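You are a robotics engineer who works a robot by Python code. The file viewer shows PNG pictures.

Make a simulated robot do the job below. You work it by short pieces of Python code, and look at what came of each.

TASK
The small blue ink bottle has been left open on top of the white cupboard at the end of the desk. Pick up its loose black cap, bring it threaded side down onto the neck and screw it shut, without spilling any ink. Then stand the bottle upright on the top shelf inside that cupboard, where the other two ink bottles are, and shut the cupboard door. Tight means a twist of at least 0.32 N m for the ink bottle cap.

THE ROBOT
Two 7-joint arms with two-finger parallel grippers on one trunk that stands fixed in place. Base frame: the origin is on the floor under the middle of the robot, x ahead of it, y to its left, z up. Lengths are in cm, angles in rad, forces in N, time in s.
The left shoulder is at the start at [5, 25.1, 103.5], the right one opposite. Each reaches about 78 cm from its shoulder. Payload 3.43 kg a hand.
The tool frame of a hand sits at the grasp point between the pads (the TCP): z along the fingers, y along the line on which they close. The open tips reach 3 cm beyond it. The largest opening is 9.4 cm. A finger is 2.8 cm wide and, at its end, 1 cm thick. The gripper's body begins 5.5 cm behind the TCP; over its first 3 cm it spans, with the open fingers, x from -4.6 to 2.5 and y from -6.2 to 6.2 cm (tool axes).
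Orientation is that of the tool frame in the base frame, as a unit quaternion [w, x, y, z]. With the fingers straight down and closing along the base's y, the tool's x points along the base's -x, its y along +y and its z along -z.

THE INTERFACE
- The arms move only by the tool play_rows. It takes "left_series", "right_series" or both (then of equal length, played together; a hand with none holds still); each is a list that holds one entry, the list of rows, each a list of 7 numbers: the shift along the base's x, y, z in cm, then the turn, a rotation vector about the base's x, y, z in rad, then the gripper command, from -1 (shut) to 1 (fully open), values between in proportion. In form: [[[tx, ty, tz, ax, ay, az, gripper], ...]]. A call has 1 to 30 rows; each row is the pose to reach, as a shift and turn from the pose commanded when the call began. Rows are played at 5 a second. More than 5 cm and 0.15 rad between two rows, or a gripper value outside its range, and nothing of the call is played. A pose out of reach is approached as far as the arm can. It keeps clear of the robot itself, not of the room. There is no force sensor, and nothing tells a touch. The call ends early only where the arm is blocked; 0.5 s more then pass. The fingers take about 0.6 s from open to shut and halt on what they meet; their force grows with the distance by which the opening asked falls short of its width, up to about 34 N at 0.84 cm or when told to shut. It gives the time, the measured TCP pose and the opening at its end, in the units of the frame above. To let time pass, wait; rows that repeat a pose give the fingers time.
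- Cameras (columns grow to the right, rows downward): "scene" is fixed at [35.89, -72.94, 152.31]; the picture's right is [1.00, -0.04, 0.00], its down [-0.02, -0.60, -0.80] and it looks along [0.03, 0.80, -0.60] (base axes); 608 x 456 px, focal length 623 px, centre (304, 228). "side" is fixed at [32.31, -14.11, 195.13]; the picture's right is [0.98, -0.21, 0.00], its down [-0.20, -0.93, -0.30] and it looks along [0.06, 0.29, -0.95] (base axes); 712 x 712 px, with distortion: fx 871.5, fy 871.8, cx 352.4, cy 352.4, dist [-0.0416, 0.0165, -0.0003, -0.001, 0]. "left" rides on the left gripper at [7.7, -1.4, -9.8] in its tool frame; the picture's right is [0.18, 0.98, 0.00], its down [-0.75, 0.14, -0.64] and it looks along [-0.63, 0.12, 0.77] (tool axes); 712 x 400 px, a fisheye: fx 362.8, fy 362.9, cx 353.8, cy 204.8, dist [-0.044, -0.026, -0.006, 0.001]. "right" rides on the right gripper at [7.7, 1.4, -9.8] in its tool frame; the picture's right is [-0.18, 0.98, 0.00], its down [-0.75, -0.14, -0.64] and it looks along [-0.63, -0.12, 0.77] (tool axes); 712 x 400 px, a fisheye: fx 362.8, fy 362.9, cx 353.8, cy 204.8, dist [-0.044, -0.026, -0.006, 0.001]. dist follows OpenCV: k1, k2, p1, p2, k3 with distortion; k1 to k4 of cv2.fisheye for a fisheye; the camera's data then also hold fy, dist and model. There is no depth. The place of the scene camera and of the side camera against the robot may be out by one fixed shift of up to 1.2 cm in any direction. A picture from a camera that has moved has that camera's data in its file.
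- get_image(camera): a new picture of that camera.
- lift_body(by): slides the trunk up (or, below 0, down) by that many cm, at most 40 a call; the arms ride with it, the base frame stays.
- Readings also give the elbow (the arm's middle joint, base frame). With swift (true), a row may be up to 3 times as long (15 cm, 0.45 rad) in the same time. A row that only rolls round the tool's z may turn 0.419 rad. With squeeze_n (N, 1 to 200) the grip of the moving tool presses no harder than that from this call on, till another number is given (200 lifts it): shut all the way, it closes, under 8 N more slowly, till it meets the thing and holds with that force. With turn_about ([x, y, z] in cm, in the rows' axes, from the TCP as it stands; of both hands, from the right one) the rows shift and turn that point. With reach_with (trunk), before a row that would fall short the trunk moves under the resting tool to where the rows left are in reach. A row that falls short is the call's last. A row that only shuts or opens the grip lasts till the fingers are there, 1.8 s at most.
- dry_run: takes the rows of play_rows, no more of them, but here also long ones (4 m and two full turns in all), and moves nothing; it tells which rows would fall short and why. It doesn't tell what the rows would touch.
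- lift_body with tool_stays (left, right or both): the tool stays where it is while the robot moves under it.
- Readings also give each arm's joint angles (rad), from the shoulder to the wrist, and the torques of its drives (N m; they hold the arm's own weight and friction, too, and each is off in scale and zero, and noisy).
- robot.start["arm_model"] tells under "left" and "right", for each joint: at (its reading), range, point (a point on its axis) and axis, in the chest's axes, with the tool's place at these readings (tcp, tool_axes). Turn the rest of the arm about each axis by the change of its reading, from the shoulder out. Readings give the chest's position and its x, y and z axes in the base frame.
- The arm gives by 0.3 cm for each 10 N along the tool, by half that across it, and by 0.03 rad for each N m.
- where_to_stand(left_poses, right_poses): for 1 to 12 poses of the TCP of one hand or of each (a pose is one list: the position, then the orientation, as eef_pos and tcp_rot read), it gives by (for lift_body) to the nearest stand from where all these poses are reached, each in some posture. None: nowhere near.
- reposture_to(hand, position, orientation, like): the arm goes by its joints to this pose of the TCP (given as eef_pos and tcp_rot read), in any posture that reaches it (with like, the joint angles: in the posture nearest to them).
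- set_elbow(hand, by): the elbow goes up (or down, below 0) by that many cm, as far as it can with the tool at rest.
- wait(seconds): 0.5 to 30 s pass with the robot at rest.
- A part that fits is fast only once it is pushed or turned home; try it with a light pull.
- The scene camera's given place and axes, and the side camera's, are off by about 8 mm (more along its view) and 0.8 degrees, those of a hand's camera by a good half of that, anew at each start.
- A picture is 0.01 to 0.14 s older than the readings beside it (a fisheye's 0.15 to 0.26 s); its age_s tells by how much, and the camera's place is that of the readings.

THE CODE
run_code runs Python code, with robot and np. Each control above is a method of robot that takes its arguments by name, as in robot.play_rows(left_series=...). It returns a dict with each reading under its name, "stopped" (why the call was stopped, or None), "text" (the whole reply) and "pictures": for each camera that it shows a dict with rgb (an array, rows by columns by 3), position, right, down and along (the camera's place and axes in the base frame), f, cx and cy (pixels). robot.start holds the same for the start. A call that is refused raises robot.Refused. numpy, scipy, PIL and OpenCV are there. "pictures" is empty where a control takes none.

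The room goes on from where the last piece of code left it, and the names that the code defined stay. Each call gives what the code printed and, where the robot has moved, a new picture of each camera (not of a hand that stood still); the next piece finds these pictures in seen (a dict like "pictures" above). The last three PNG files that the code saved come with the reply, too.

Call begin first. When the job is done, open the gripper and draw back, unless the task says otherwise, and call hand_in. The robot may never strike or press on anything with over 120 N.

Request:
begin()

```text
The code runs in /workdir/runs/start0.
time: 0.0
left_eef_pos: [30.6, 40.01, 107.12]
left_tcp_rot: [0.001, -0.002, 1.0, 0.0]
left_finger_gap: 9.43
left_joint angles: [0.164, 2.136, 0.25, 1.901, 2.25, -1.745, 0.419]
left_joint torques: [5.34, 7.48, 3.34, -2.63, 0.02, -0.09, 0.07]
left_elbow: [4.2, 50.34, 120.12]
right_eef_pos: [34.13, 0.79, 107.87]
right_tcp_rot: [0.0, 0.0, 1.0, 0.0]
right_finger_gap: 9.41
right_joint angles: [2.173, 0.127, -1.478, 1.503, -0.976, 1.758, -1.681]
right_joint torques: [11.86, 2.92, 3.42, -2.37, 0.09, -0.08, 0.04]
right_elbow: [29.5, -27.12, 120.51]
trunk travel left (down, up): [-25.0, 18.2]
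chest position: [-0.03, -0.05, 103.39]
chest axes: [[1.0, 0.0002, 0.0], [-0.0002, 1.0, 0.0], [0.0, 0.0, 1.0]]
at 0 s; pictures: scene, right, left, side
```

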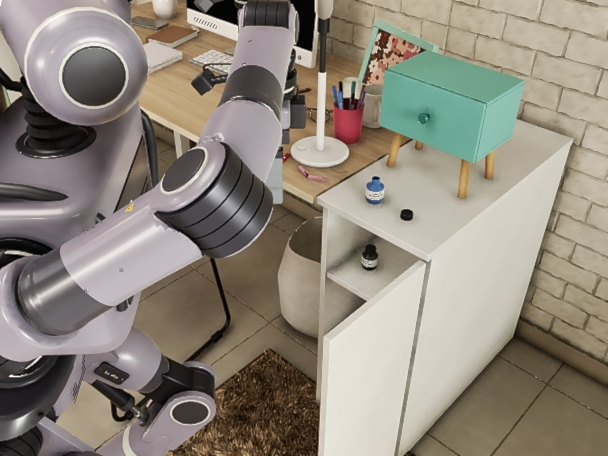

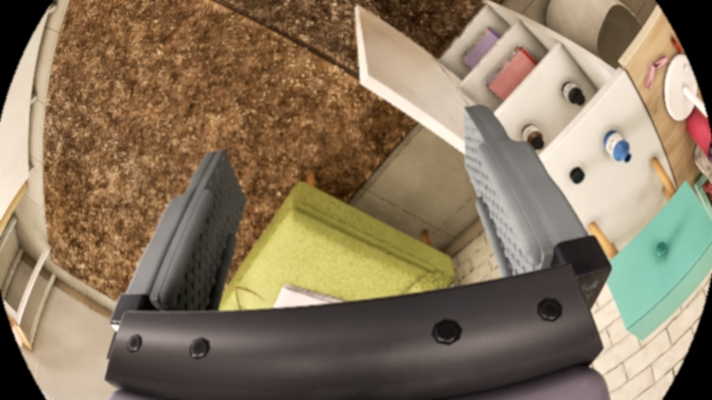

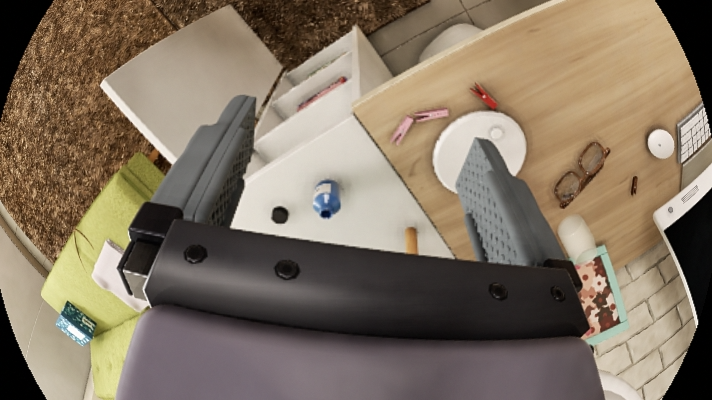

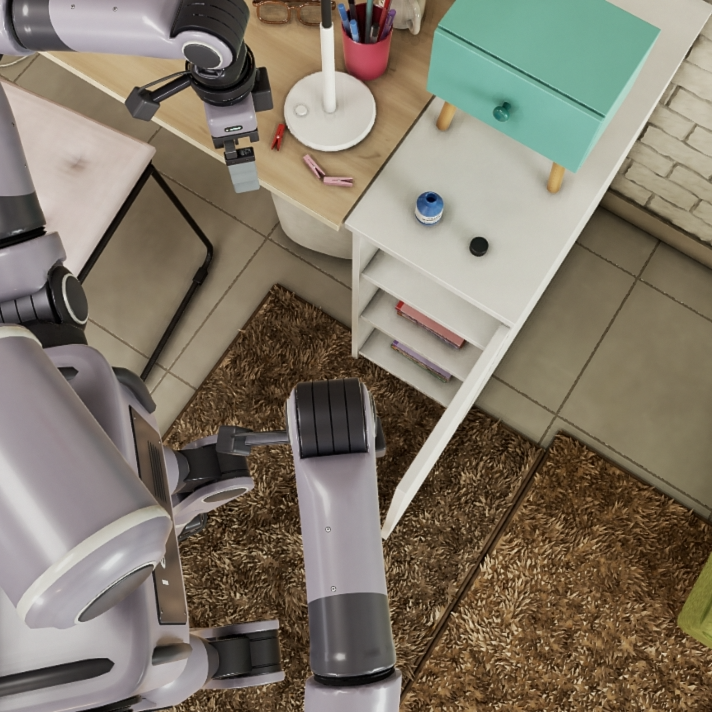

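```python
import json
s=robot.start
print(s.keys())
for k,v in s.items():
    if k not in('pictures','text'): print(k,v)
for k,p in s['pictures'].items():
    print(k,{a:(b if a!='rgb' else b.shape) for a,b in p.items()})
import os; print(os.listdir('.'))
print([m for m in dir(robot) if not m.startswith('_')])
```

```text
dict_keys(['stopped', 'text', 'time', 'left_eef_pos', 'left_tcp_rot', 'left_finger_gap', 'left_joint angles', 'left_joint torques', 'left_elbow', 'right_eef_pos', 'right_tcp_rot', 'right_finger_gap', 'right_joint angles', 'right_joint torques', 'right_elbow', 'trunk travel left (down, up)', 'chest position', 'chest axes', 'pictures', 'arm_model'])
stopped None
time 0.0
left_eef_pos [30.6, 40.01, 107.12]
left_tcp_rot [0.001, -0.002, 1.0, 0.0]
left_finger_gap 9.43
left_joint angles [0.164, 2.136, 0.25, 1.901, 2.25, -1.745, 0.419]
left_joint torques [5.34, 7.48, 3.34, -2.63, 0.02, -0.09, 0.07]
left_elbow [4.2, 50.34, 120.12]
right_eef_pos [34.13, 0.79, 107.87]
right_tcp_rot [0.0, 0.0, 1.0, 0.0]
right_finger_gap 9.41
right_joint angles [2.173, 0.127, -1.478, 1.503, -0.976, 1.758, -1.681]
right_joint torques [11.86, 2.92, 3.42, -2.37, 0.09, -0.08, 0.04]
right_elbow [29.5, -27.12, 120.51]
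trunk travel left (down, up) [-25.0, 18.2]
chest position [-0.03, -0.05, 103.39]
chest axes [[1.0, 0.0002, 0.0], [-0.0002, 1.0, 0.0], [0.0, 0.0, 1.0]]
arm_model {'left': {'at': [0.16493, 2.13646, 0.24993, 1.90066, 2.24938, -1.74463, 0.4187], 'range': [[-1.15192, 2.96706], [-0.40143, 2.56563], [-2.56563, 2.56563], [0.03491, 2.51327], [-2.86234, 2.86234], [-2.00713, 2.00713], [-3.00197, 3.00197]], 'point': [[5.0, 18.67, 0.0], [5.0, 25.11, 0.0], [4.21, 32.65, 4.72], [4.22, 49.97, 16.47], [12.95, 47.81, 19.31], [30.58, 40.0, 22.72], [30.59, 40.0, 17.22]], 'axis': [[0.0, -1.0, 0.0], [0.9864, 0.0, 0.1641], [0.088, -0.8442, -0.5288], [0.3783, 0.5194, -0.7662], [-0.9003, 0.3989, -0.1741], [-0.405, -0.9143, -0.0006], [-0.0013, -0.0001, 1.0]], 'slides': [False, False, False, False, False, False, False], 'tcp': [30.61, 40.0, 3.72], 'tool_axes': [[-1.0, -0.0018, -0.0013], [-0.0018, 1.0, 0.0001], [0.0013, 0.0001, -1.0]]}, 'right': {'at': [2.17311, 0.12793, -1.47777, 1.50308, -0.97616, 1.75737, -1.67988], 'range': [[-1.15192, 2.96706], [-0.40143, 2.56563], [-2.56563, 2.56563], [0.03491, 2.51327], [-2.86234, 2.86234], [-2.00713, 2.00713], [-3.00197, 3.00197]], 'point': [[5.0, -18.67, 0.0], [5.0, -25.11, 0.0], [12.3, -26.25, 5.02], [29.43, -26.93, 17.02], [32.04, -18.32, 19.84], [34.14, 0.81, 23.48], [34.14, 0.81, 17.98]], 'axis': [[0.0, -1.0, 0.0], [0.5666, 0.0, -0.824], [0.8173, -0.1275, 0.562], [-0.5739, -0.0921, 0.8137], [0.1071, 0.9767, 0.1861], [-0.994, 0.1091, -0.0003], [0.0003, 0.0005, -1.0]], 'slides': [False, False, False, False, False, False, False], 'tcp': [34.14, 0.82, 4.48], 'tool_axes': [[-1.0, 0.0002, -0.0003], [0.0002, 1.0, 0.0005], [0.0003, 0.0005, -1.0]]}}
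scene {'position': array([ 35.89, -72.94, 152.31]), 'right': array([ 0.9993, -0.0371,  0.    ]), 'down': array([-0.0223, -0.6007, -0.7992]), 'along': array([ 0.0296,  0.7986, -0.6011]), 'f': 623.1, 'cx': 304.0, 'cy': 228.0, 'age_s': 0.103, 'rgb': (456, 608, 3)}
right {'position': array([ 26.38,   2.13, 117.67]), 'right': array([0.1827, 0.9832, 0.0019]), 'down': array([ 0.7537, -0.1412,  0.6419]), 'along': array([ 0.6313, -0.1159, -0.7669]), 'f': 362.8, 'cx': 353.8, 'cy': 204.8, 'fy': 362.9, 'dist': array([-0.044, -0.026, -0.006,  0.001]), 'model': 'fisheye', 'age_s': 0.178, 'rgb': (400, 712, 3)}
left {'position': array([ 22.79,  38.48, 116.87]), 'right': array([-1.877e-01,  9.822e-01, -8.000e-04]), 'down': array([0.7528, 0.1443, 0.6423]), 'along': array([ 0.631 ,  0.12  , -0.7665]), 'f': 362.8, 'cx': 353.8, 'cy': 204.8, 'fy': 362.9, 'dist': array([-0.044, -0.026, -0.006,  0.001]), 'model': 'fisheye', 'age_s': 0.184, 'rgb': (400, 712, 3)}
side {'position': array([ 32.31, -14.11, 195.13]), 'right': array([ 0.9771, -0.2129,  0.    ]), 'down': array([-0.2033, -0.9328, -0.2975]), 'along': array([ 0.0633,  0.2907, -0.9547]), 'f': 871.5, 'cx': 352.4, 'cy': 352.4, 'fy': 871.8, 'dist': array([-0.0416,  0.0165, -0.0003, -0.001 ,  0.    ]), 'model': 'radial', 'age_s': 0.081, 'rgb': (712, 712, 3)}
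['now.json', '.link', '.new', '.mark', '.shown', 'printed.txt', 'pics']
['Refused', 'start']
at 0 s; pictures: none, as the robot has not moved
```

```python
import cv2
from PIL import Image
from scipy.spatial.transform import Rotation as Rot
from scipy.optimize import least_squares
np.set_printoptions(precision=3,suppress=True,linewidth=150)
def camR(p): return np.array([p['right'],p['down'],p['along']],float)
def ray(p,u,v):
    K=np.array([[p['f'],0,p['cx']],[0,p.get('fy',p['f']),p['cy']],[0,0,1.]])
    pt=np.array([[[u,v]]],float)
    m=p.get('model')
    if m=='fisheye': n=cv2.fisheye.undistortPoints(pt,K,np.array(p['dist'],float))[0,0]
    elif m=='radial': n=cv2.undistortPoints(pt,K,np.array(p['dist'],float))[0,0]
    else: n=np.array([(u-p['cx'])/p['f'],(v-p['cy'])/p['f']])
    d=camR(p).T@np.array([n[0],n[1],1.]); return np.array(p['position'],float),d/np.linalg.norm(d)
def proj(p,X):
    X=np.atleast_2d(np.array(X,float)); c=(X-np.array(p['position']))@camR(p).T
    m=p.get('model')
    if m=='fisheye':
        r=np.hypot(c[:,0],c[:,1]); th=np.arctan2(r,c[:,2]); k=p['dist']
        td=th*(1+k[0]*th**2+k[1]*th**4+k[2]*th**6+k[3]*th**8)
        x=c[:,0]/np.maximum(r,1e-9)*td; y=c[:,1]/np.maximum(r,1e-9)*td
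    else:
        x=c[:,0]/c[:,2]; y=c[:,1]/c[:,2]
        if m=='radial':
            k1,k2,p1,p2,k3=p['dist']; r2=x*x+y*y; g=1+k1*r2+k2*r2**2+k3*r2**3
            x,y=x*g+2*p1*x*y+p2*(r2+2*x*x), y*g+p1*(r2+2*y*y)+2*p2*x*y
    return np.stack([p['f']*x+p['cx'],p.get('fy',p['f'])*y+p['cy']],1)
def onz(p,u,v,z):
    o,d=ray(p,u,v); return o+d*(z-o[2])/d[2]
def tri(obs):
    A=np.zeros((3,3));b=np.zeros(3);rs=[]
    for p,u,v in obs:
        o,d=ray(p,u,v);M=np.eye(3)-np.outer(d,d);A+=M;b+=M@o;rs.append((o,M))
    X=np.linalg.solve(A,b); return X,[round(float(np.linalg.norm(M@(X-o))),2) for o,M in rs]
def crop(p,box,s=4,name='c.png',grid=20,marks=None):
    x0,y0,x1,y1=box
    im=p['rgb'] if isinstance(p,dict) else p
    c=cv2.resize(np.ascontiguousarray(im[y0:y1,x0:x1]),None,fx=s,fy=s,interpolation=cv2.INTER_CUBIC)
    if grid:
        for x in range((x0//grid+1)*grid,x1,grid):
            X=int((x-x0+.5)*s);cv2.line(c,(X,0),(X,8),(255,255,0),1);cv2.putText(c,str(x),(X-12,20),0,0.38,(255,0,0),1)
        for y in range((y0//grid+1)*grid,y1,grid):
            Y=int((y-y0+.5)*s);cv2.line(c,(0,Y),(8,Y),(255,255,0),1);cv2.putText(c,str(y),(10,Y+4),0,0.38,(255,0,0),1)
    if marks is not None:
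        for u,v in marks:
            cv2.circle(c,(int((u-x0+.5)*s),int((v-y0+.5)*s)),2,(255,0,0),-1)
    if name: Image.fromarray(c).save(name)
    return c
P0=robot.start['pictures']
crop(P0['scene'],(290,130,470,370),4,'a.png')
crop(P0['side'],(330,150,570,420),4,'b.png')
crop(P0['right'],(420,0,680,240),4,'c.png')
```

```text
at 0 s; pictures: a.png, b.png, c.png
```

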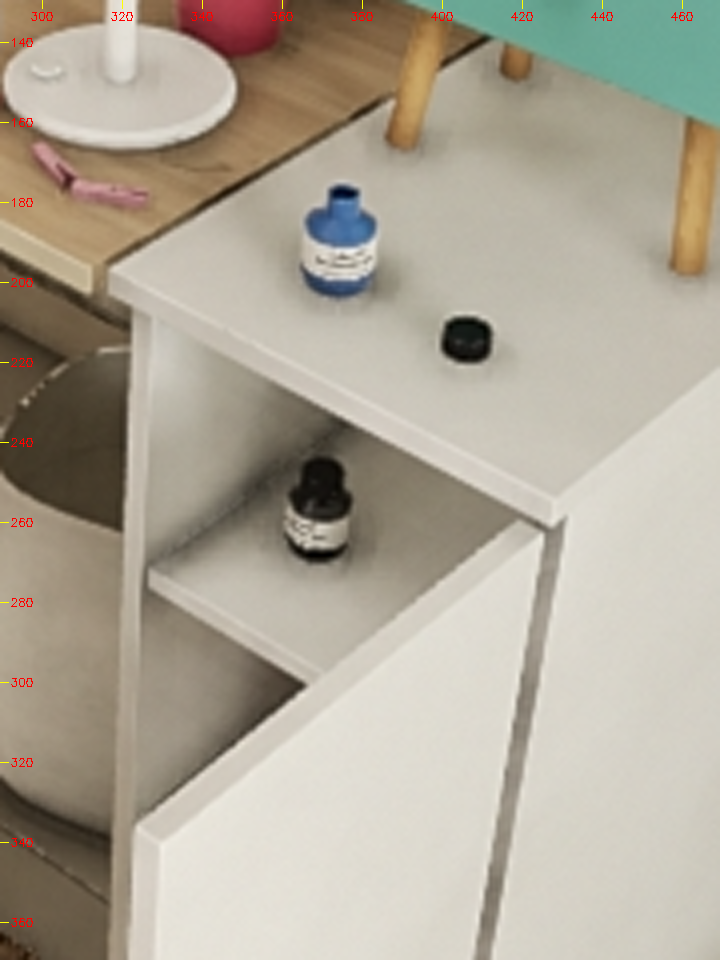

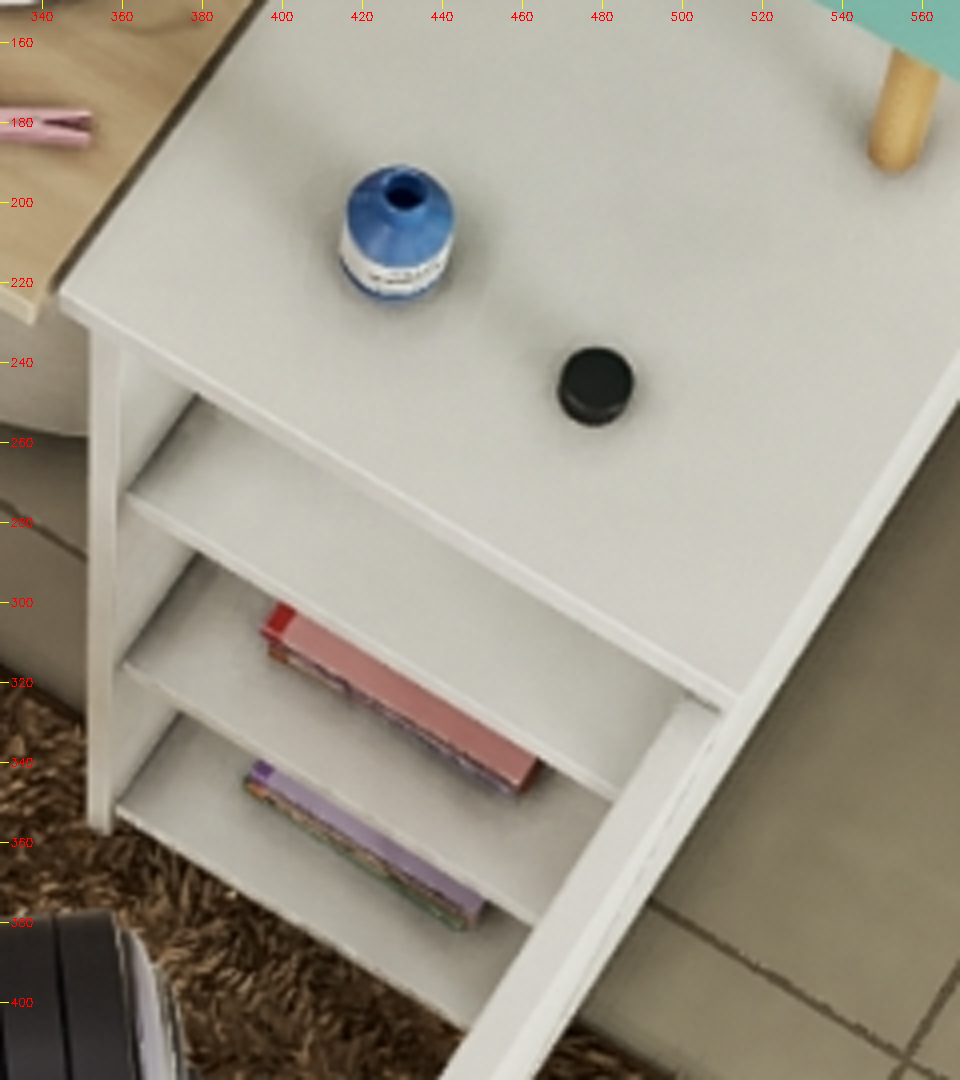

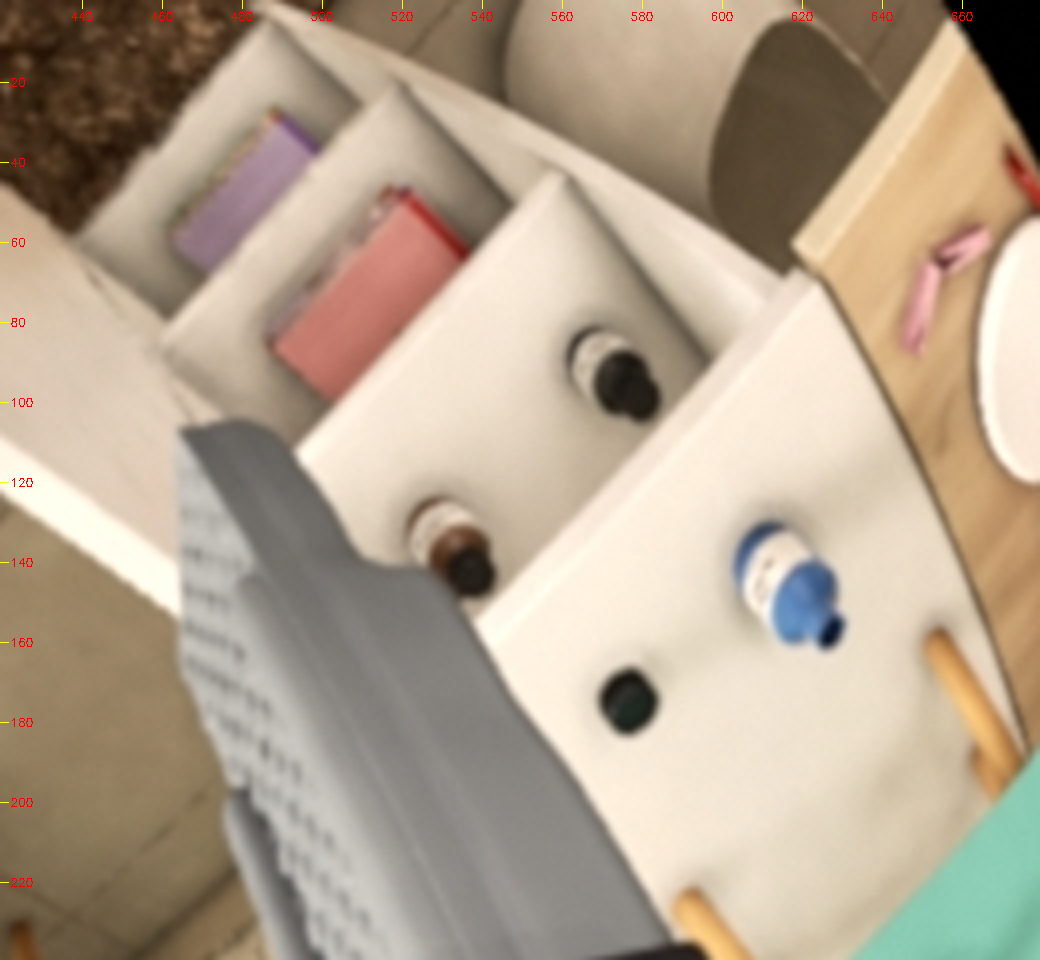

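```python
crop(P0['left'],(200,0,440,260),4,'a.png')
S,D,Rr,L=P0['scene'],P0['side'],P0['right'],P0['left']
print('mouth',tri([(S,375.3,177.5),(D,430.5,197),(Rr,626.5,157),(L,326,213.5)]))
print('mouth h',tri([(Rr,626.5,157),(L,326,213.5)]))
print('mouth f',tri([(S,375.3,177.5),(D,430.5,197)]))
print('captop',tri([(S,406.3,212),(D,478.5,244.5),(Rr,577.5,175.5),(L,279.5,216)]))
print('captop h',tri([(Rr,577.5,175.5),(L,279.5,216)]))
print('FL corner',tri([(S,317,197),(D,344,222),(Rr,624,70),(L,354,114)]))
print('FR corner',tri([(S,428,255.5),(D,514,324)]))
print('shelf FL',tri([(S,327,272),(D,361,273),(Rr,559,42)]))
print('door top outer',tri([(S,326,337),(D,385,539),(Rr,360,84),(L,101,84)]))
print('black bottle top',tri([(S,370.5,246),(Rr,580,100.5)]))
```

```text
mouth (array([55.907, 41.238, 79.698]), [0.28, 0.75, 0.29, 0.43])
mouth h (array([55.84 , 40.875, 79.603]), [0.09, 0.09])
mouth f (array([56.119, 42.294, 79.043]), [0.31, 0.31])
captop (array([61.942, 34.28 , 75.199]), [0.27, 0.73, 0.38, 0.42])
captop h (array([62.014, 33.983, 74.898]), [0.15, 0.15])
FL corner (array([43.211, 42.752, 73.857]), [0.11, 0.74, 0.29, 0.44])
FR corner (array([64.486, 22.248, 73.138]), [0.28, 0.28])
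shelf FL (array([46.187, 43.47 , 50.441]), [0.44, 0.74, 0.98])
door top outer (array([41.893, -0.627, 72.672]), [1.6, 4.5, 1.43, 2.41])
black bottle top (array([56.164, 43.389, 58.864]), [0.03, 0.03])
at 0 s; pictures: a.png
```

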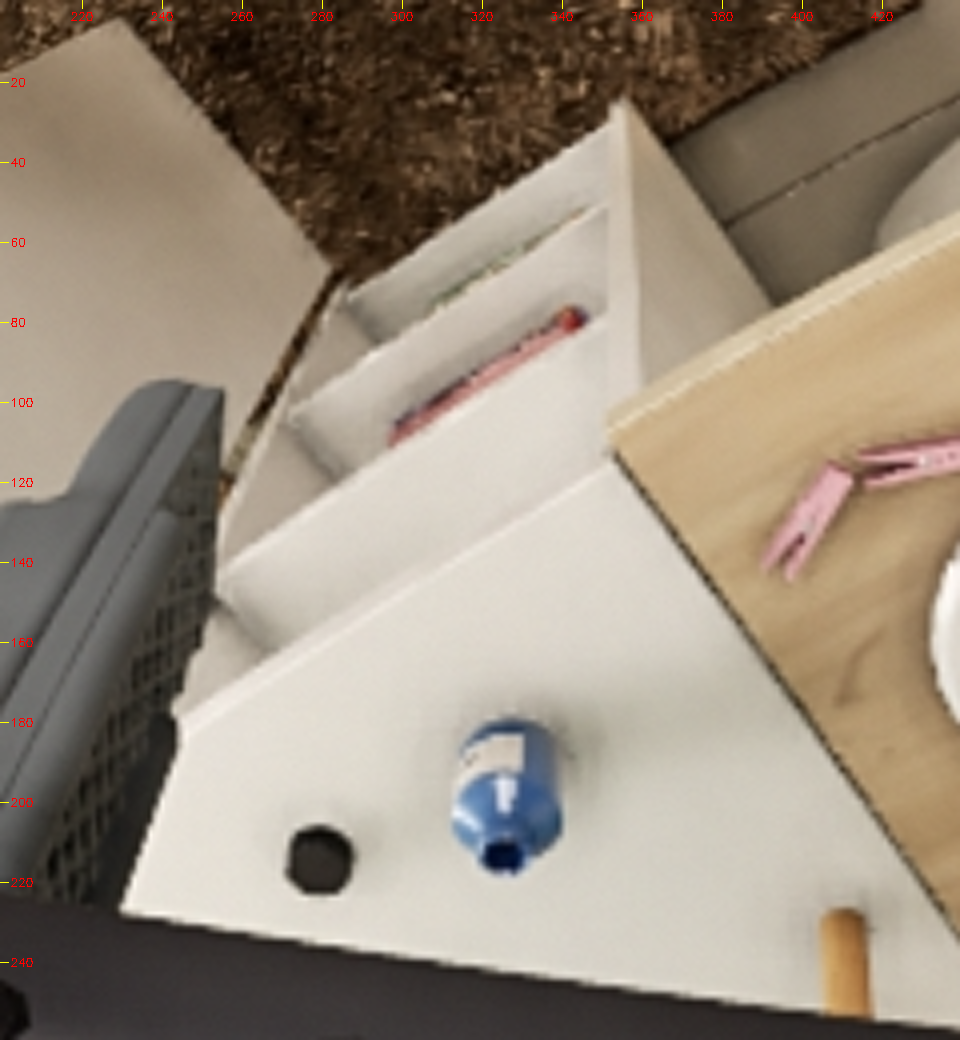

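```python
print('knob',tri([(S,424,118),(D,501,113),(Rr,661,248)]))
print('box top FL',tri([(S,386,69),(D,437,27)]))
print('box top FR',tri([(S,487,103),(D,606,117)]))
print('box bot FR',tri([(S,473,163),(D,576,171),(Rr,608,260)]))
print('box bot FL',tri([(S,379,124),(D,428,89),(Rr,686,181)]))
print('leg FL',tri([(S,390,165),(D,443,126),(L,410,229)]))
print('leg FR',tri([(S,461.5,196),(D,553,188)]))
print('lamp base',tri([(S,320,148),(D,330,110)]))
print('lamp joint',tri([(S,322,72),(D,327,28)]))
print(ray(L,610,390))
print('brown top',onz(Rr,537,142,58.5),'black',onz(Rr,580,100.5,58.5))
print('door', onz(D,385,539,72),onz(D,398,487,72),onz(S,324,335,72),onz(S,329,339,72),onz(Rr,360,84,72),onz(L,101,84,72))
crop(S,(240,0,420,180),4,'a.png')
crop(L,(500,200,712,400),4,'b.png')
crop(D,(350,400,480,560),4,'c.png')
```

```text
knob (array([66.245, 46.493, 91.386]), [0.4, 0.22, 0.24])
box top FL (array([59.189, 57.586, 97.624]), [0.31, 0.31])
box top FR (array([76.902, 39.525, 97.843]), [0.45, 0.45])
box bot FR (array([76.473, 40.405, 83.564]), [0.31, 0.87, 0.78])
box bot FL (array([58.649, 56.611, 84.876]), [0.59, 0.45, 0.2])
leg FL (array([61.875, 55.882, 73.939]), [0.39, 0.77, 0.55])
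leg FR (array([76.186, 42.448, 73.59 ]), [0.43, 0.43])
lamp base (array([45.121, 62.398, 75.211]), [0.24, 0.24])
lamp joint (array([45.253, 62.522, 95.027]), [0.21, 0.21])
(array([ 22.79,  38.48, 116.87]), array([ 0.61 ,  0.776, -0.16 ]))
brown top [65.437 33.46  58.5  ] black [56.316 43.619 58.5  ]
door [39.124 -4.123 72.   ] [42.533  2.541 72.   ] [42.182  2.575 72.   ] [42.989  1.605 72.   ] [43.561 -0.141 72.   ] [42.786  1.575 72.   ]
at 0 s; pictures: a.png, b.png, c.png
```

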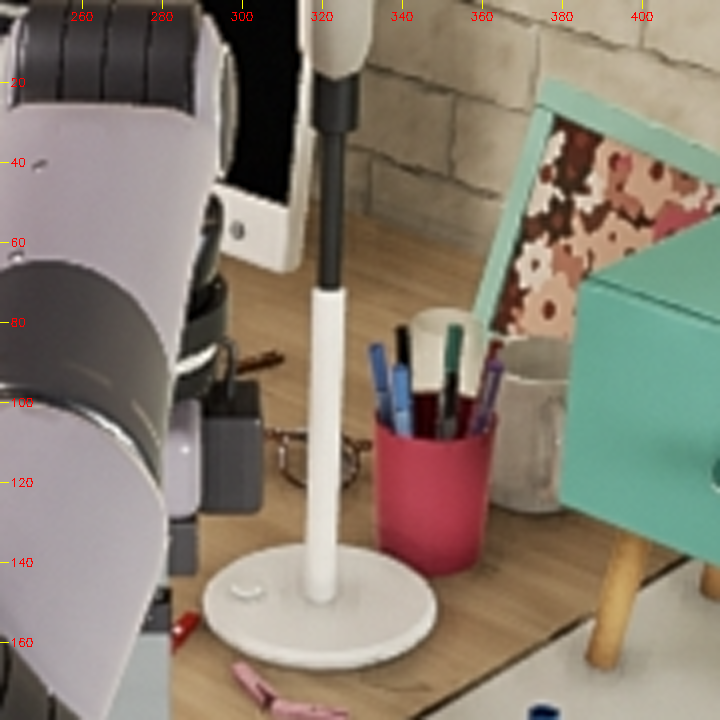

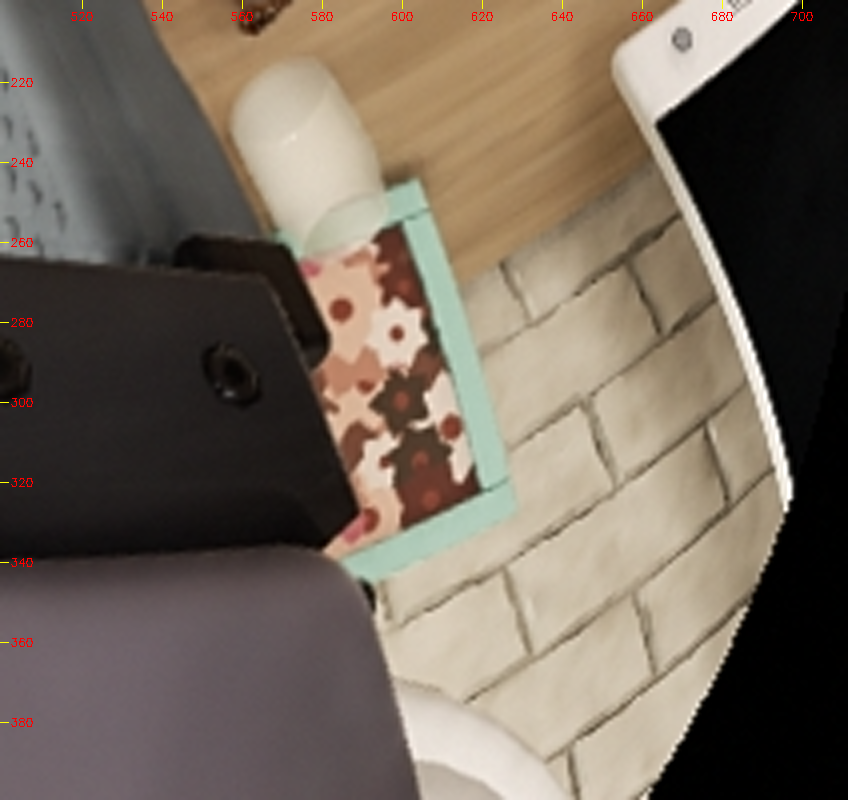

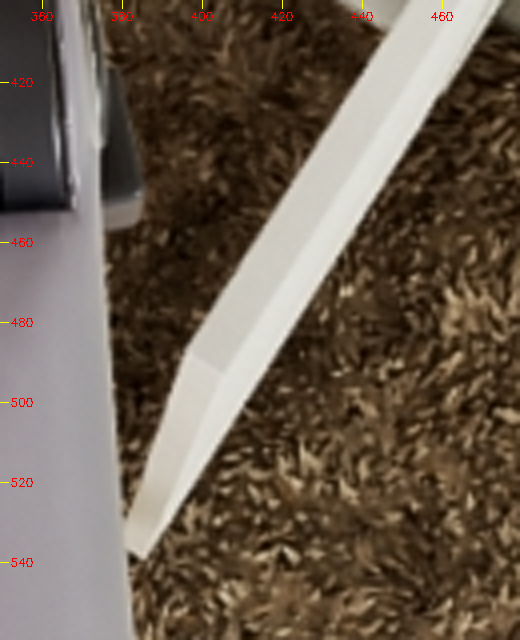

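```python
def q2R(q): return Rot.from_quat([q[1],q[2],q[3],q[0]])
def R2q(R): q=R.as_quat(); return [float(q[3]),float(q[0]),float(q[1]),float(q[2])]
def down(phi):
    a=np.radians(phi); x=np.array([np.cos(a),np.sin(a),0]); z=np.array([0,0,-1.]); return Rot.from_matrix(np.stack([x,np.cross(z,x),z],1))
def side(yaw,pitch=0):
    # fingers point along heading yaw, pitched down by pitch, camera on top
    a=np.radians(yaw);t=np.radians(pitch); h=np.array([np.cos(a),np.sin(a),0]);up=np.array([0,0,1.])
    z=h*np.cos(t)-up*np.sin(t); x=up*np.cos(t)+h*np.sin(t); return Rot.from_matrix(np.stack([x,np.cross(z,x),z],1))
def pose(p,R): return [float(a) for a in p]+R2q(R)
last=robot.start
cmd={h:[np.array(last[h+'_eef_pos'],float),q2R(last[h+'_tcp_rot'])] for h in('left','right')}
grip={'left':1.,'right':1.}
def meas(h,r=None):
    r=r or last; return np.array(r[h+'_eef_pos'],float),q2R(r[h+'_tcp_rot'])
def sync(h): cmd[h]=list(meas(h))
def rep(h,r=None):
    r=r or last; p,R=meas(h,r)
    print(h,'t',r['time'],'pos',p,'err',p-cmd[h][0],'rerr',(R*cmd[h][1].inv()).as_rotvec(),'gap',r[h+'_finger_gap'],'\n   q',r[h+'_joint angles'],'tau',r[h+'_joint torques'],'elb',r[h+'_elbow'],'chest',r['chest position'][2],'STOP' if r['stopped'] else '',r['stopped'] or '')
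def mkrows(h,p,R,g,v=2.5,w=0.1,n=None,ease=True):
    p0,R0=cmd[h]; d=np.array(p,float)-p0; rv=(R*R0.inv()).as_rotvec()
    k=1.5 if ease else 1
    if n is None: n=max(1,int(np.ceil(k*max(np.linalg.norm(d)/v,np.linalg.norm(rv)/w))))
    s=np.arange(1,n+1)/n
    if ease: s=3*s**2-2*s**3
    return [(p0+d*a,Rot.from_rotvec(rv*a)*R0,g) for a in s]
def play(h,seq,**kw):
    global last
    for i in range(0,len(seq),30):
        ch=seq[i:i+30]; p0,R0=cmd[h]
        rows=[[float(a) for a in list(p-p0)+list((R*R0.inv()).as_rotvec())+[g]] for p,R,g in ch]
        last=robot.play_rows(**{h+'_series':[rows]},**kw)
        cmd[h]=[np.array(ch[-1][0]),ch[-1][1]]; grip[h]=ch[-1][2]
        if last['stopped'] or 'short' in last['text']:
            print('!!',last['text']); return False
    return True
def move(h,p=None,R=None,g=None,v=3,w=0.13,n=None,quiet=False,**kw):
    p=cmd[h][0] if p is None else p; R=cmd[h][1] if R is None else R; g=grip[h] if g is None else g
    ok=play(h,mkrows(h,p,R,g,v,w,n),**kw)
    if not quiet: rep(h)
    return ok
def dry(h,*poses):
    p0,R0=cmd[h]
    rows=[[float(a) for a in list(np.array(p)-p0)+list((R*R0.inv()).as_rotvec())+[grip[h]]] for p,R in poses]
    r=robot.dry_run(**{h+'_series':[rows]}); print(r['text']); return r
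def gap2g(c): return float(np.clip(c/9.4*2-1,-1,1))
def pic(c):
    r=robot.get_image(camera=c); p=r['pictures'][c]
    if c in('left','right'): p['tp'],p['tR']=meas(c,r) if c+'_eef_pos' in r else meas(c)
    return p
dry('left',([55,36,92],down(225)),([62,34,85],down(225)),([62,34,76],down(225)))
print(robot.where_to_stand(left_poses=[pose([62,34,76],down(225)),pose([56,41,82],down(300)),pose([56,41,82],down(135))])['text'])
print(robot.where_to_stand(left_poses=[pose([58,36,54],side(45,15))])['text'])
print(robot.where_to_stand(right_poses=[pose([52,35,77],side(47,0))])['text'])
```

```text
left hand would fall short: row 2, 3 (row 2: joint 1, 2 at its end (1 is at the shoulder); short by 6.7 cm and 0.0 rad; another posture of the arm reaches the last pose; with reach_with the robot looks for a place from which the rows are in reach)
by: None
by: -20.0
by: None
at 0 s; pictures: scene, side
```

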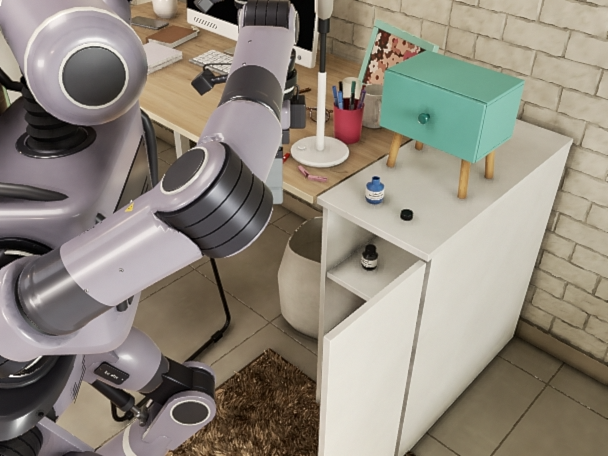

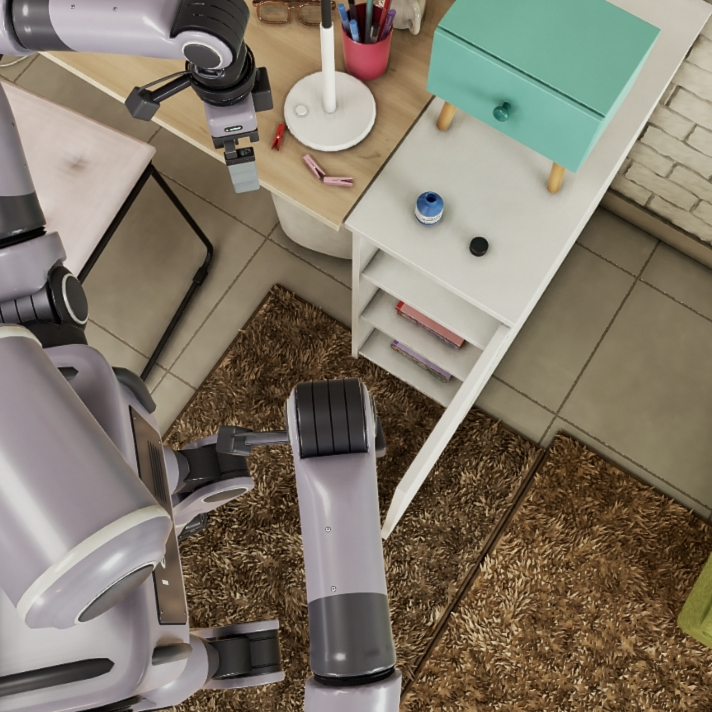

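```python
AM=robot.start['arm_model']
def fk(h,q,chest=None,full=False):
    m=AM[h]; chest=np.array(last['chest position'] if chest is None else [-0.03,-0.05,chest])
    Rm=np.eye(3);t=np.zeros(3);pts=[]
    for i in range(7):
        a=np.array(m['axis'][i]);a=a/np.linalg.norm(a);c=np.array(m['point'][i])
        pts.append(Rm@c+t+chest)
        Ri=Rot.from_rotvec(a*(q[i]-m['at'][i])).as_matrix()
        t=t+Rm@(c-Ri@c);Rm=Rm@Ri
    p=Rm@np.array(m['tcp'])+t+chest; Rt=Rot.from_matrix(Rm@np.array(m['tool_axes']).T)
    return (p,Rt,np.array(pts)) if full else (p,Rt)
def ik(h,p,R,q0,chest=None,wq=0.02):
    lo,hi=np.array(AM[h]['range']).T
    q0=np.clip(q0,lo+0.03,hi-0.03)
    def f(q):
        pp,RR=fk(h,q,chest); return np.r_[pp-p,20*(RR*R.inv()).as_rotvec(),wq*(q-q0)]
    r=least_squares(f,q0,bounds=(lo+0.02,hi-0.02)); return r.x,np.linalg.norm(r.fun[:6])
def iks(h,p,R,chest=None,n=25,seed=0):
    lo,hi=np.array(AM[h]['range']).T; rg=np.random.default_rng(seed); out=[]
    for i in range(n):
        q,e=ik(h,np.array(p,float),R,rg.uniform(lo,hi),chest)
        if e<0.15: out.append((min((q-lo).min(),(hi-q).min()),q,fk(h,q,chest,True)[2][3]))
    out.sort(key=lambda a:-a[0])
    return out
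for ch in (103.4,95):
  for p,R in (([62,34,76],down(225)),([56,41,82],down(300)),([56,41,82],down(135))):
    print(ch,p)
    for m,q,e in iks('left',p,R,ch,12)[:5]: print('   ',round(m,2),q,e)
for p,R in (([62,34,76],down(225)),([56,41,82],down(300)),([56,41,82],down(135)),([56,41,82],down(225))):
    print(robot.where_to_stand(left_poses=[pose(p,R)])['text'])
```

```text
103.4 [62, 34, 76]
    0.33 [ 1.44  -0.023  1.659  0.361 -1.61  -1.417  0.444] [34.495 26.366 99.341]
    0.33 [ 1.257  0.219 -0.361  0.361  0.411 -1.595  0.704] [33.323 30.848 96.153]
    0.33 [ 1.466 -0.019  1.805  0.361 -1.756 -1.39   0.448] [34.553 26.445 99.816]
    0.33 [ 1.252  0.204 -0.27   0.361  0.32  -1.6    0.688] [33.352 30.566 96.047]
    0.32 [ 1.348  0.314 -1.126  0.36  -1.993  1.5   -2.344] [33.312 32.541 97.861]
103.4 [56, 41, 82]
    0.53 [ 1.594  0.782 -1.714  0.983 -1.486  1.474 -0.851] [ 27.486  44.628 103.625]
    0.29 [ 1.27   0.734 -1.029  0.983 -1.945  1.718 -0.887] [27.479 43.728 97.504]
    0.29 [ 1.773 -0.114  2.102  0.984 -2.036 -1.28   1.348] [ 34.336  23.399 108.378]
    0.24 [ 1.377 -0.158  1.266  0.983  1.883  1.687 -1.825] [34.222 22.251 98.27 ]
    0.02 [ 1.939  0.042  2.546  0.983  0.61   1.103 -1.629] [ 33.274  27.434 112.52 ]
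103.4 [56, 41, 82]
    0.24 [ 1.648 -0.165  1.828  0.984 -1.772 -1.411 -1.578] [ 34.599  22.079 105.172]
    0.22 [ 1.19   0.689 -0.832  0.984  1.047 -1.789 -0.659] [27.669 42.844 95.758]
    0.13 [ 1.107  0.612 -0.588  0.984  0.839 -1.873 -0.723] [28.068 41.257 93.703]
    0.04 [ 1.036  0.481 -0.274  0.984  0.522 -1.967 -0.847] [28.873 38.345 91.482]
    0.02 [ 1.939  0.615 -2.546  0.983 -0.853  1.178  2.423] [ 28.859  41.312 110.822]
95 [62, 34, 76]
    0.47 [ 1.625  0.396 -1.791  0.501 -1.372  1.519 -2.262] [33.163 34.75  96.087]
    0.34 [ 1.469  0.381 -1.144  0.501 -1.959  1.669 -2.276] [33.211 34.446 92.931]
    0.31 [ 1.594 -0.09   1.666  0.502 -1.663 -1.547  0.376] [34.789 24.36  95.504]
    0.21 [ 1.345  0.266 -0.44   0.502  0.502 -1.796  0.752] [33.579 32.076 90.289]
    0.2 [ 1.344  0.262 -0.42   0.501 -2.661  1.798 -2.395] [33.598 31.976 90.254]
95 [56, 41, 82]
    0.41 [ 1.811  0.761 -1.833  0.96  -1.375  1.594 -0.869] [27.331 44.176 99.95 ]
    0.36 [ 1.746  0.77  -1.693  0.96  -1.468  1.643 -0.861] [27.421 44.347 98.724]
    0.27 [ 1.886 -0.128  1.997  0.96  -2.049 -1.454  1.359] [ 33.515  23.053 103.431]
    0.17 [ 1.51  -0.137  1.19   0.96   1.841  1.837 -1.822] [34.7   22.843 93.939]
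    0.13 [ 1.437  0.72  -1.022  0.96  -1.931  1.88  -0.893] [28.399 43.407 92.907]
95 [56, 41, 82]
    0.24 [ 1.774 -0.163  1.751  0.96  -1.818 -1.567 -1.564] [ 34.125  22.166 100.614]
    0.06 [-1.088  2.496  0.721  0.96   2.201 -1.388 -0.697] [ 27.432  41.907 105.076]
    0.03 [-1.122  2.469  0.817  0.959 -1.019  1.421  2.467] [ 27.357  42.467 104.258]
    0.02 [-1.042  2.546  0.572  0.96   2.331 -1.339 -0.739] [ 27.616  40.866 106.278]
    0.02 [ 2.093  0.604 -2.546  0.96  -0.832  1.347  2.41 ] [ 27.587  41.044 106.086]
by: None
by: 0.0
by: 0.0
by: 0.0
at 0 s; pictures: scene, side
```

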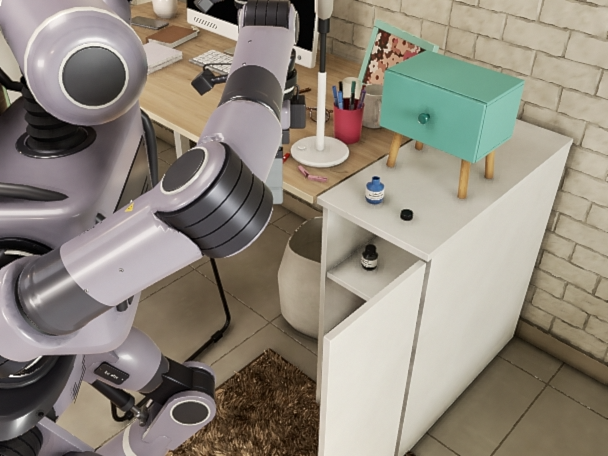

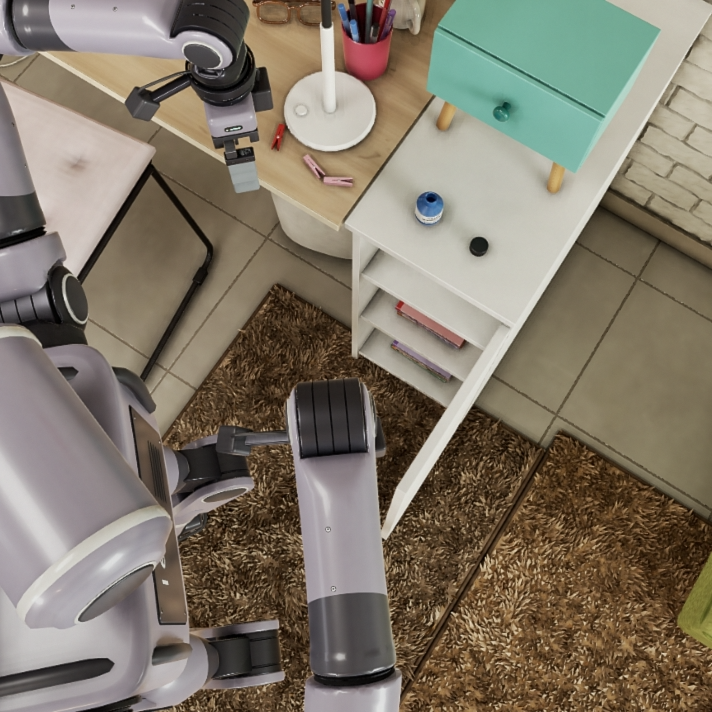

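```python
dry('right',([28,-20,105],down(180)))
move('right',[28,-20,105],down(180))
move('left',[31,30,105],down(180))
q0=np.array(last['left_joint angles'])
qt,e=ik('left',np.array([42,30,98.]),down(200),np.array([2.0,0.7,-1.9,1.4,1.7,-1.6,0.6]))
print(qt,e)
for s in np.linspace(0,1,9):
    p,R,pts=fk('left',q0+(qt-q0)*s,full=True); print(round(s,2),p,R.as_matrix()[:,2],pts[3],pts[5])
```

```text
every row is in reach
right t 2.7 pos [ 28.01 -19.96 104.99] err [ 0.01  0.04 -0.01] rerr [ 0.002 -0.     0.   ] gap 9.41 
   q [2.142, 0.88, -1.393, 2.155, -0.904, 1.848, -1.735] tau [9.11, -2.35, 2.79, -2.65, 0.17, -0.02, 0.04] elb [22.12, -46.99, 114.81] chest 103.5  
left t 4.3 pos [ 30.89  29.86 105.13] err [-0.11 -0.14  0.13] rerr [ 0.002 -0.002  0.004] gap 9.43 
   q [-0.023, 2.311, 0.457, 2.063, 2.402, -1.52, 0.661] tau [6.6, 4.94, 2.67, -3.44, 0.05, -0.05, 0.0] elb [7.22, 46.47, 124.47] chest 103.6  
[ 2.15   0.986 -1.871  1.796  1.917 -1.688  1.131] 2.1251089476113873e-05
0.0 [ 30.952  29.812 105.325] [ 0.001  0.    -1.   ] [  7.287  46.387 124.283] [ 30.921  29.811 124.325]
0.12 [ 30.618  35.839 105.555] [ 0.087 -0.125 -0.988] [  2.879  49.813 120.036] [ 28.965  38.22  124.333]
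0.25 [ 30.456  39.561 103.702] [ 0.14  -0.262 -0.955] [  0.968  52.418 114.659] [ 27.792  44.533 121.846]
0.38 [ 31.402  40.552 100.819] [ 0.149 -0.386 -0.91 ] [  1.757  54.092 109.388] [ 28.563  47.88  118.118]
0.5 [33.446 39.071 98.146] [ 0.112 -0.469 -0.876] [  4.871  54.785 105.421] [ 31.312  47.977 114.793]
0.62 [35.956 36.    96.447] [ 0.045 -0.483 -0.874] [  9.444  54.511 103.651] [ 35.09   45.179 113.06 ]
0.75 [38.301 32.617 95.867] [-0.017 -0.409 -0.912] [ 14.323  53.34  104.49 ] [ 38.611  40.395 113.2  ]
0.88 [40.276 30.266 96.314] [-0.037 -0.243 -0.969] [ 18.317  51.381 107.804] [ 40.976  34.89  114.729]
1.0 [42. 30. 98.] [-0. -0. -1.] [ 20.433  48.769 112.973] [ 41.995  30.002 117.   ]
at 4 s; pictures: scene, right, left, side
```

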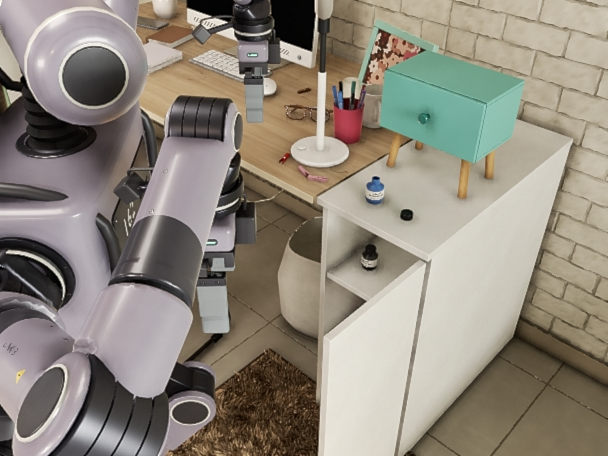

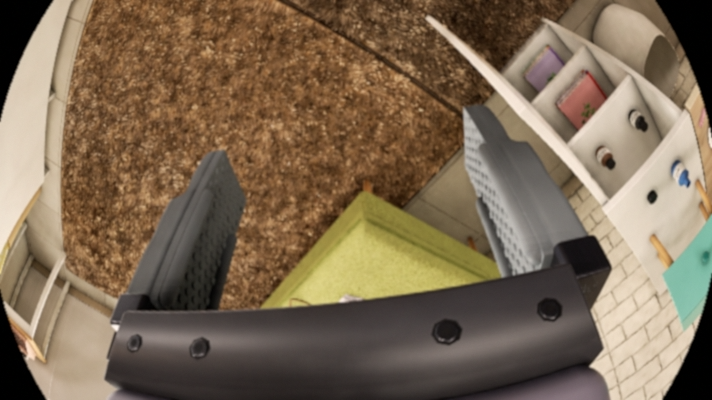

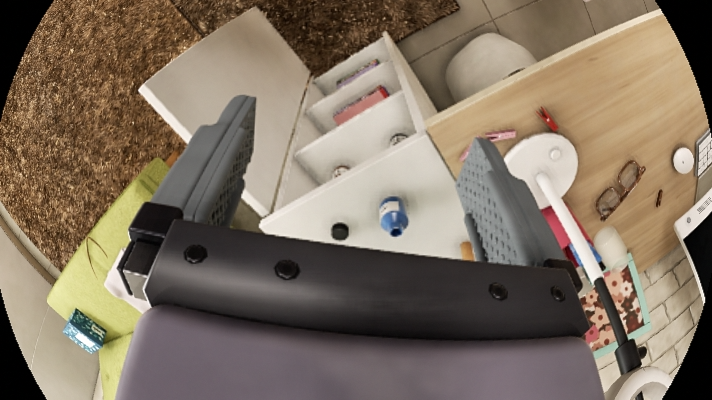

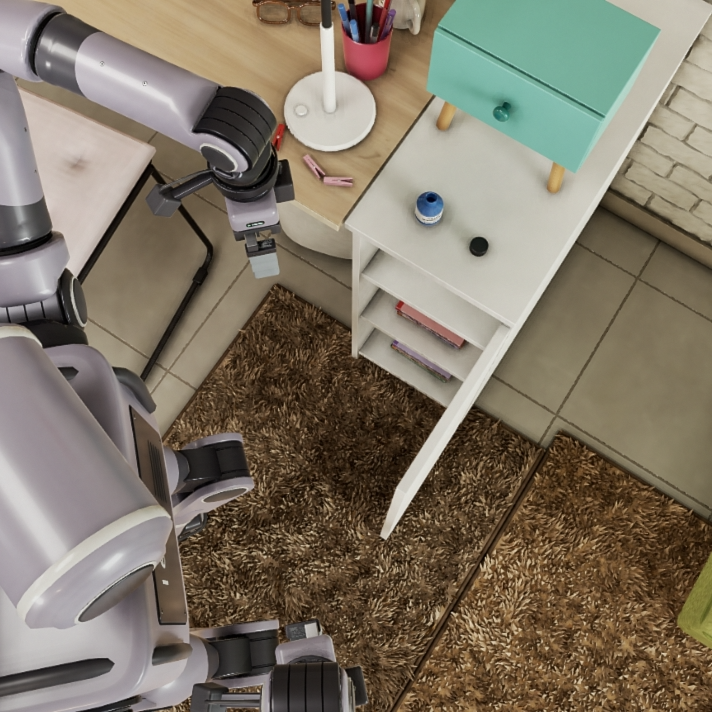

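```python
views=[]
def keep(h='left'):
    p=pic(h); views.append(p); return p
keep()
tp=np.array([38,28,101.]);tR=down(190)
qt,e=ik('left',tp,tR,np.array([2.15,0.99,-1.87,1.8,1.9,-1.69,1.0]));print(qt,e)
last=robot.reposture_to(hand='left',position=list(map(float,tp)),orientation=R2q(tR),like=list(map(float,qt)))
cmd['left']=[tp,tR]; rep('left'); print(last['text'])
print(views[0].keys())
```

```text
[ 2.232  1.005 -1.819  1.917  2.006 -1.751  1.082] 4.244067859205917e-06
left t 9.0 pos [ 37.95  27.99 100.92] err [-0.05 -0.01 -0.08] rerr [-0.003  0.006 -0.   ] gap 9.43 
   q [2.166, 1.005, -1.735, 1.909, 1.99, -1.787, 1.096] tau [11.39, -1.78, 4.07, -1.31, 0.12, -0.17, 0.04] elb [19.67, 48.94, 113.02] chest 103.56  
time: 9.0
left_eef_pos: [37.95, 27.99, 100.92]
left_tcp_rot: [-0.003, -0.087, 0.996, -0.001]
left_finger_gap: 9.43
left_joint angles: [2.166, 1.005, -1.735, 1.909, 1.99, -1.787, 1.096]
left_joint torques: [11.39, -1.78, 4.07, -1.31, 0.12, -0.17, 0.04]
left_elbow: [19.67, 48.94, 113.02]
right_eef_pos: [28.02, -19.92, 105.02]
right_tcp_rot: [0.0, 0.0, 1.0, 0.0]
right_finger_gap: 9.41
right_joint angles: [2.154, 0.876, -1.403, 2.15, -0.899, 1.847, -1.738]
right_joint torques: [8.53, -1.69, 2.6, -2.26, 0.07, -0.1, 0.04]
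right_elbow: [21.68, -46.77, 115.17]
trunk travel left (down, up): [-25.0, 18.2]
chest position: [0.01, -0.1, 103.56]
chest axes: [[1.0, 0.0, 0.0], [0.0, 1.0, 0.0001], [0.0, -0.0001, 1.0]]
dict_keys(['position', 'right', 'down', 'along', 'f', 'cx', 'cy', 'fy', 'dist', 'model', 'age_s', 'rgb', 'tp', 'tR'])
at 9 s; pictures: scene, left, side
```

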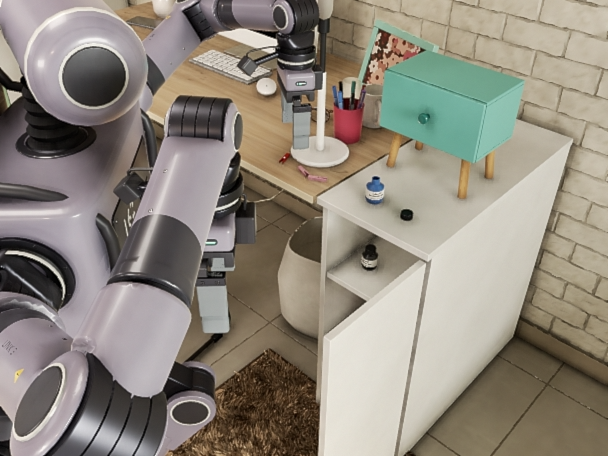

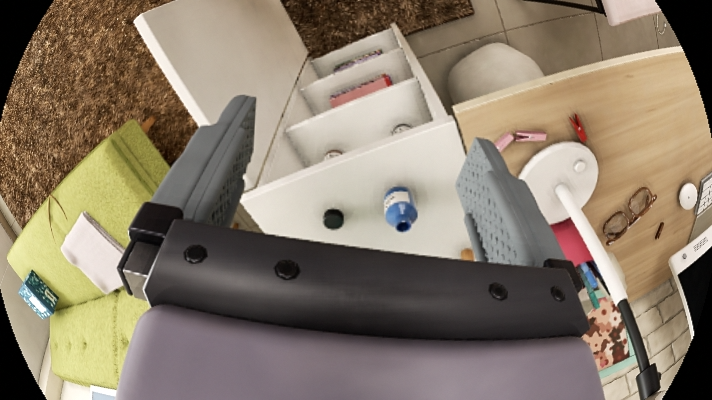

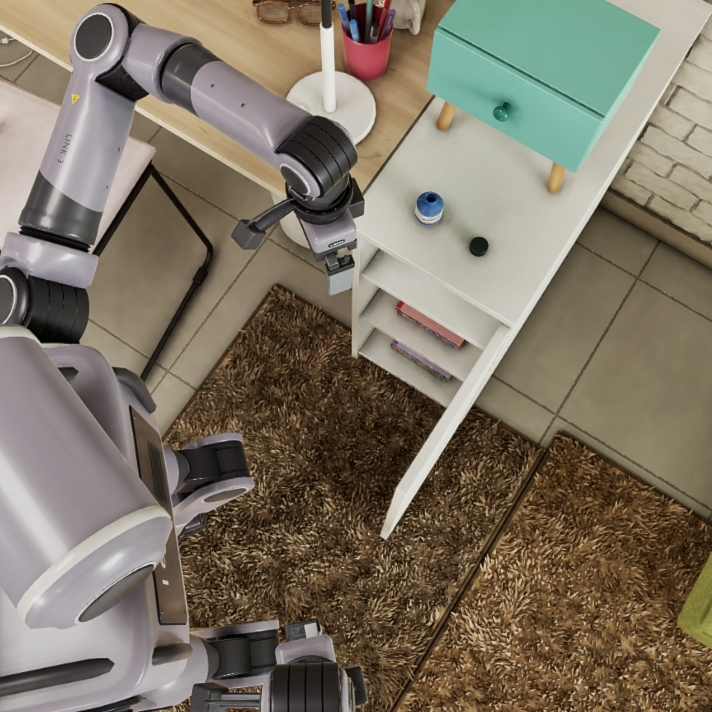

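```python
keep()
def lift(by,stay=None):
    global last
    z0=last['chest position'][2]
    last=robot.lift_body(by=by,**({'tool_stays':stay} if stay else {}))
    for h in('left','right'):
        if stay not in(h,'both'): cmd[h][0]=cmd[h][0]+np.array([0,0,last['chest position'][2]-z0])
    rep('left');rep('right')
lift(-7)
move('left',[52,32,88],down(225)); v=keep()
crop(v,(230,80,500,280),4,'a.png')
```

```text
left t 10.4 pos [38.05 28.08 94.06] err [0.05 0.08 0.13] rerr [-0.002  0.004 -0.   ] gap 9.43 
   q [2.171, 1.007, -1.742, 1.909, 1.991, -1.784, 1.094] tau [10.59, -1.94, 3.55, -1.22, -0.03, 0.03, 0.1] elb [19.68, 49.36, 106.6] chest 96.49  
right t 10.4 pos [ 28.11 -20.15  97.96] err [ 0.11 -0.15  0.03] rerr [0. 0. 0.] gap 9.41 
   q [2.155, 0.878, -1.407, 2.154, -0.899, 1.843, -1.74] tau [7.8, -1.36, 2.38, -2.07, 0.04, -0.19, 0.0] elb [21.97, -46.81, 108.03] chest 96.49  
left t 12.5 pos [51.97 31.91 88.17] err [-0.03 -0.09  0.17] rerr [-0.002  0.004 -0.003] gap 9.43 
   q [1.96, 0.773, -1.847, 1.321, 1.84, -1.641, 1.3] tau [15.99, -0.78, 4.15, -0.72, -0.03, 0.0, 0.14] elb [26.39, 44.49, 104.7] chest 96.47
at 12 s; pictures: scene, right, left, side, a.png
```

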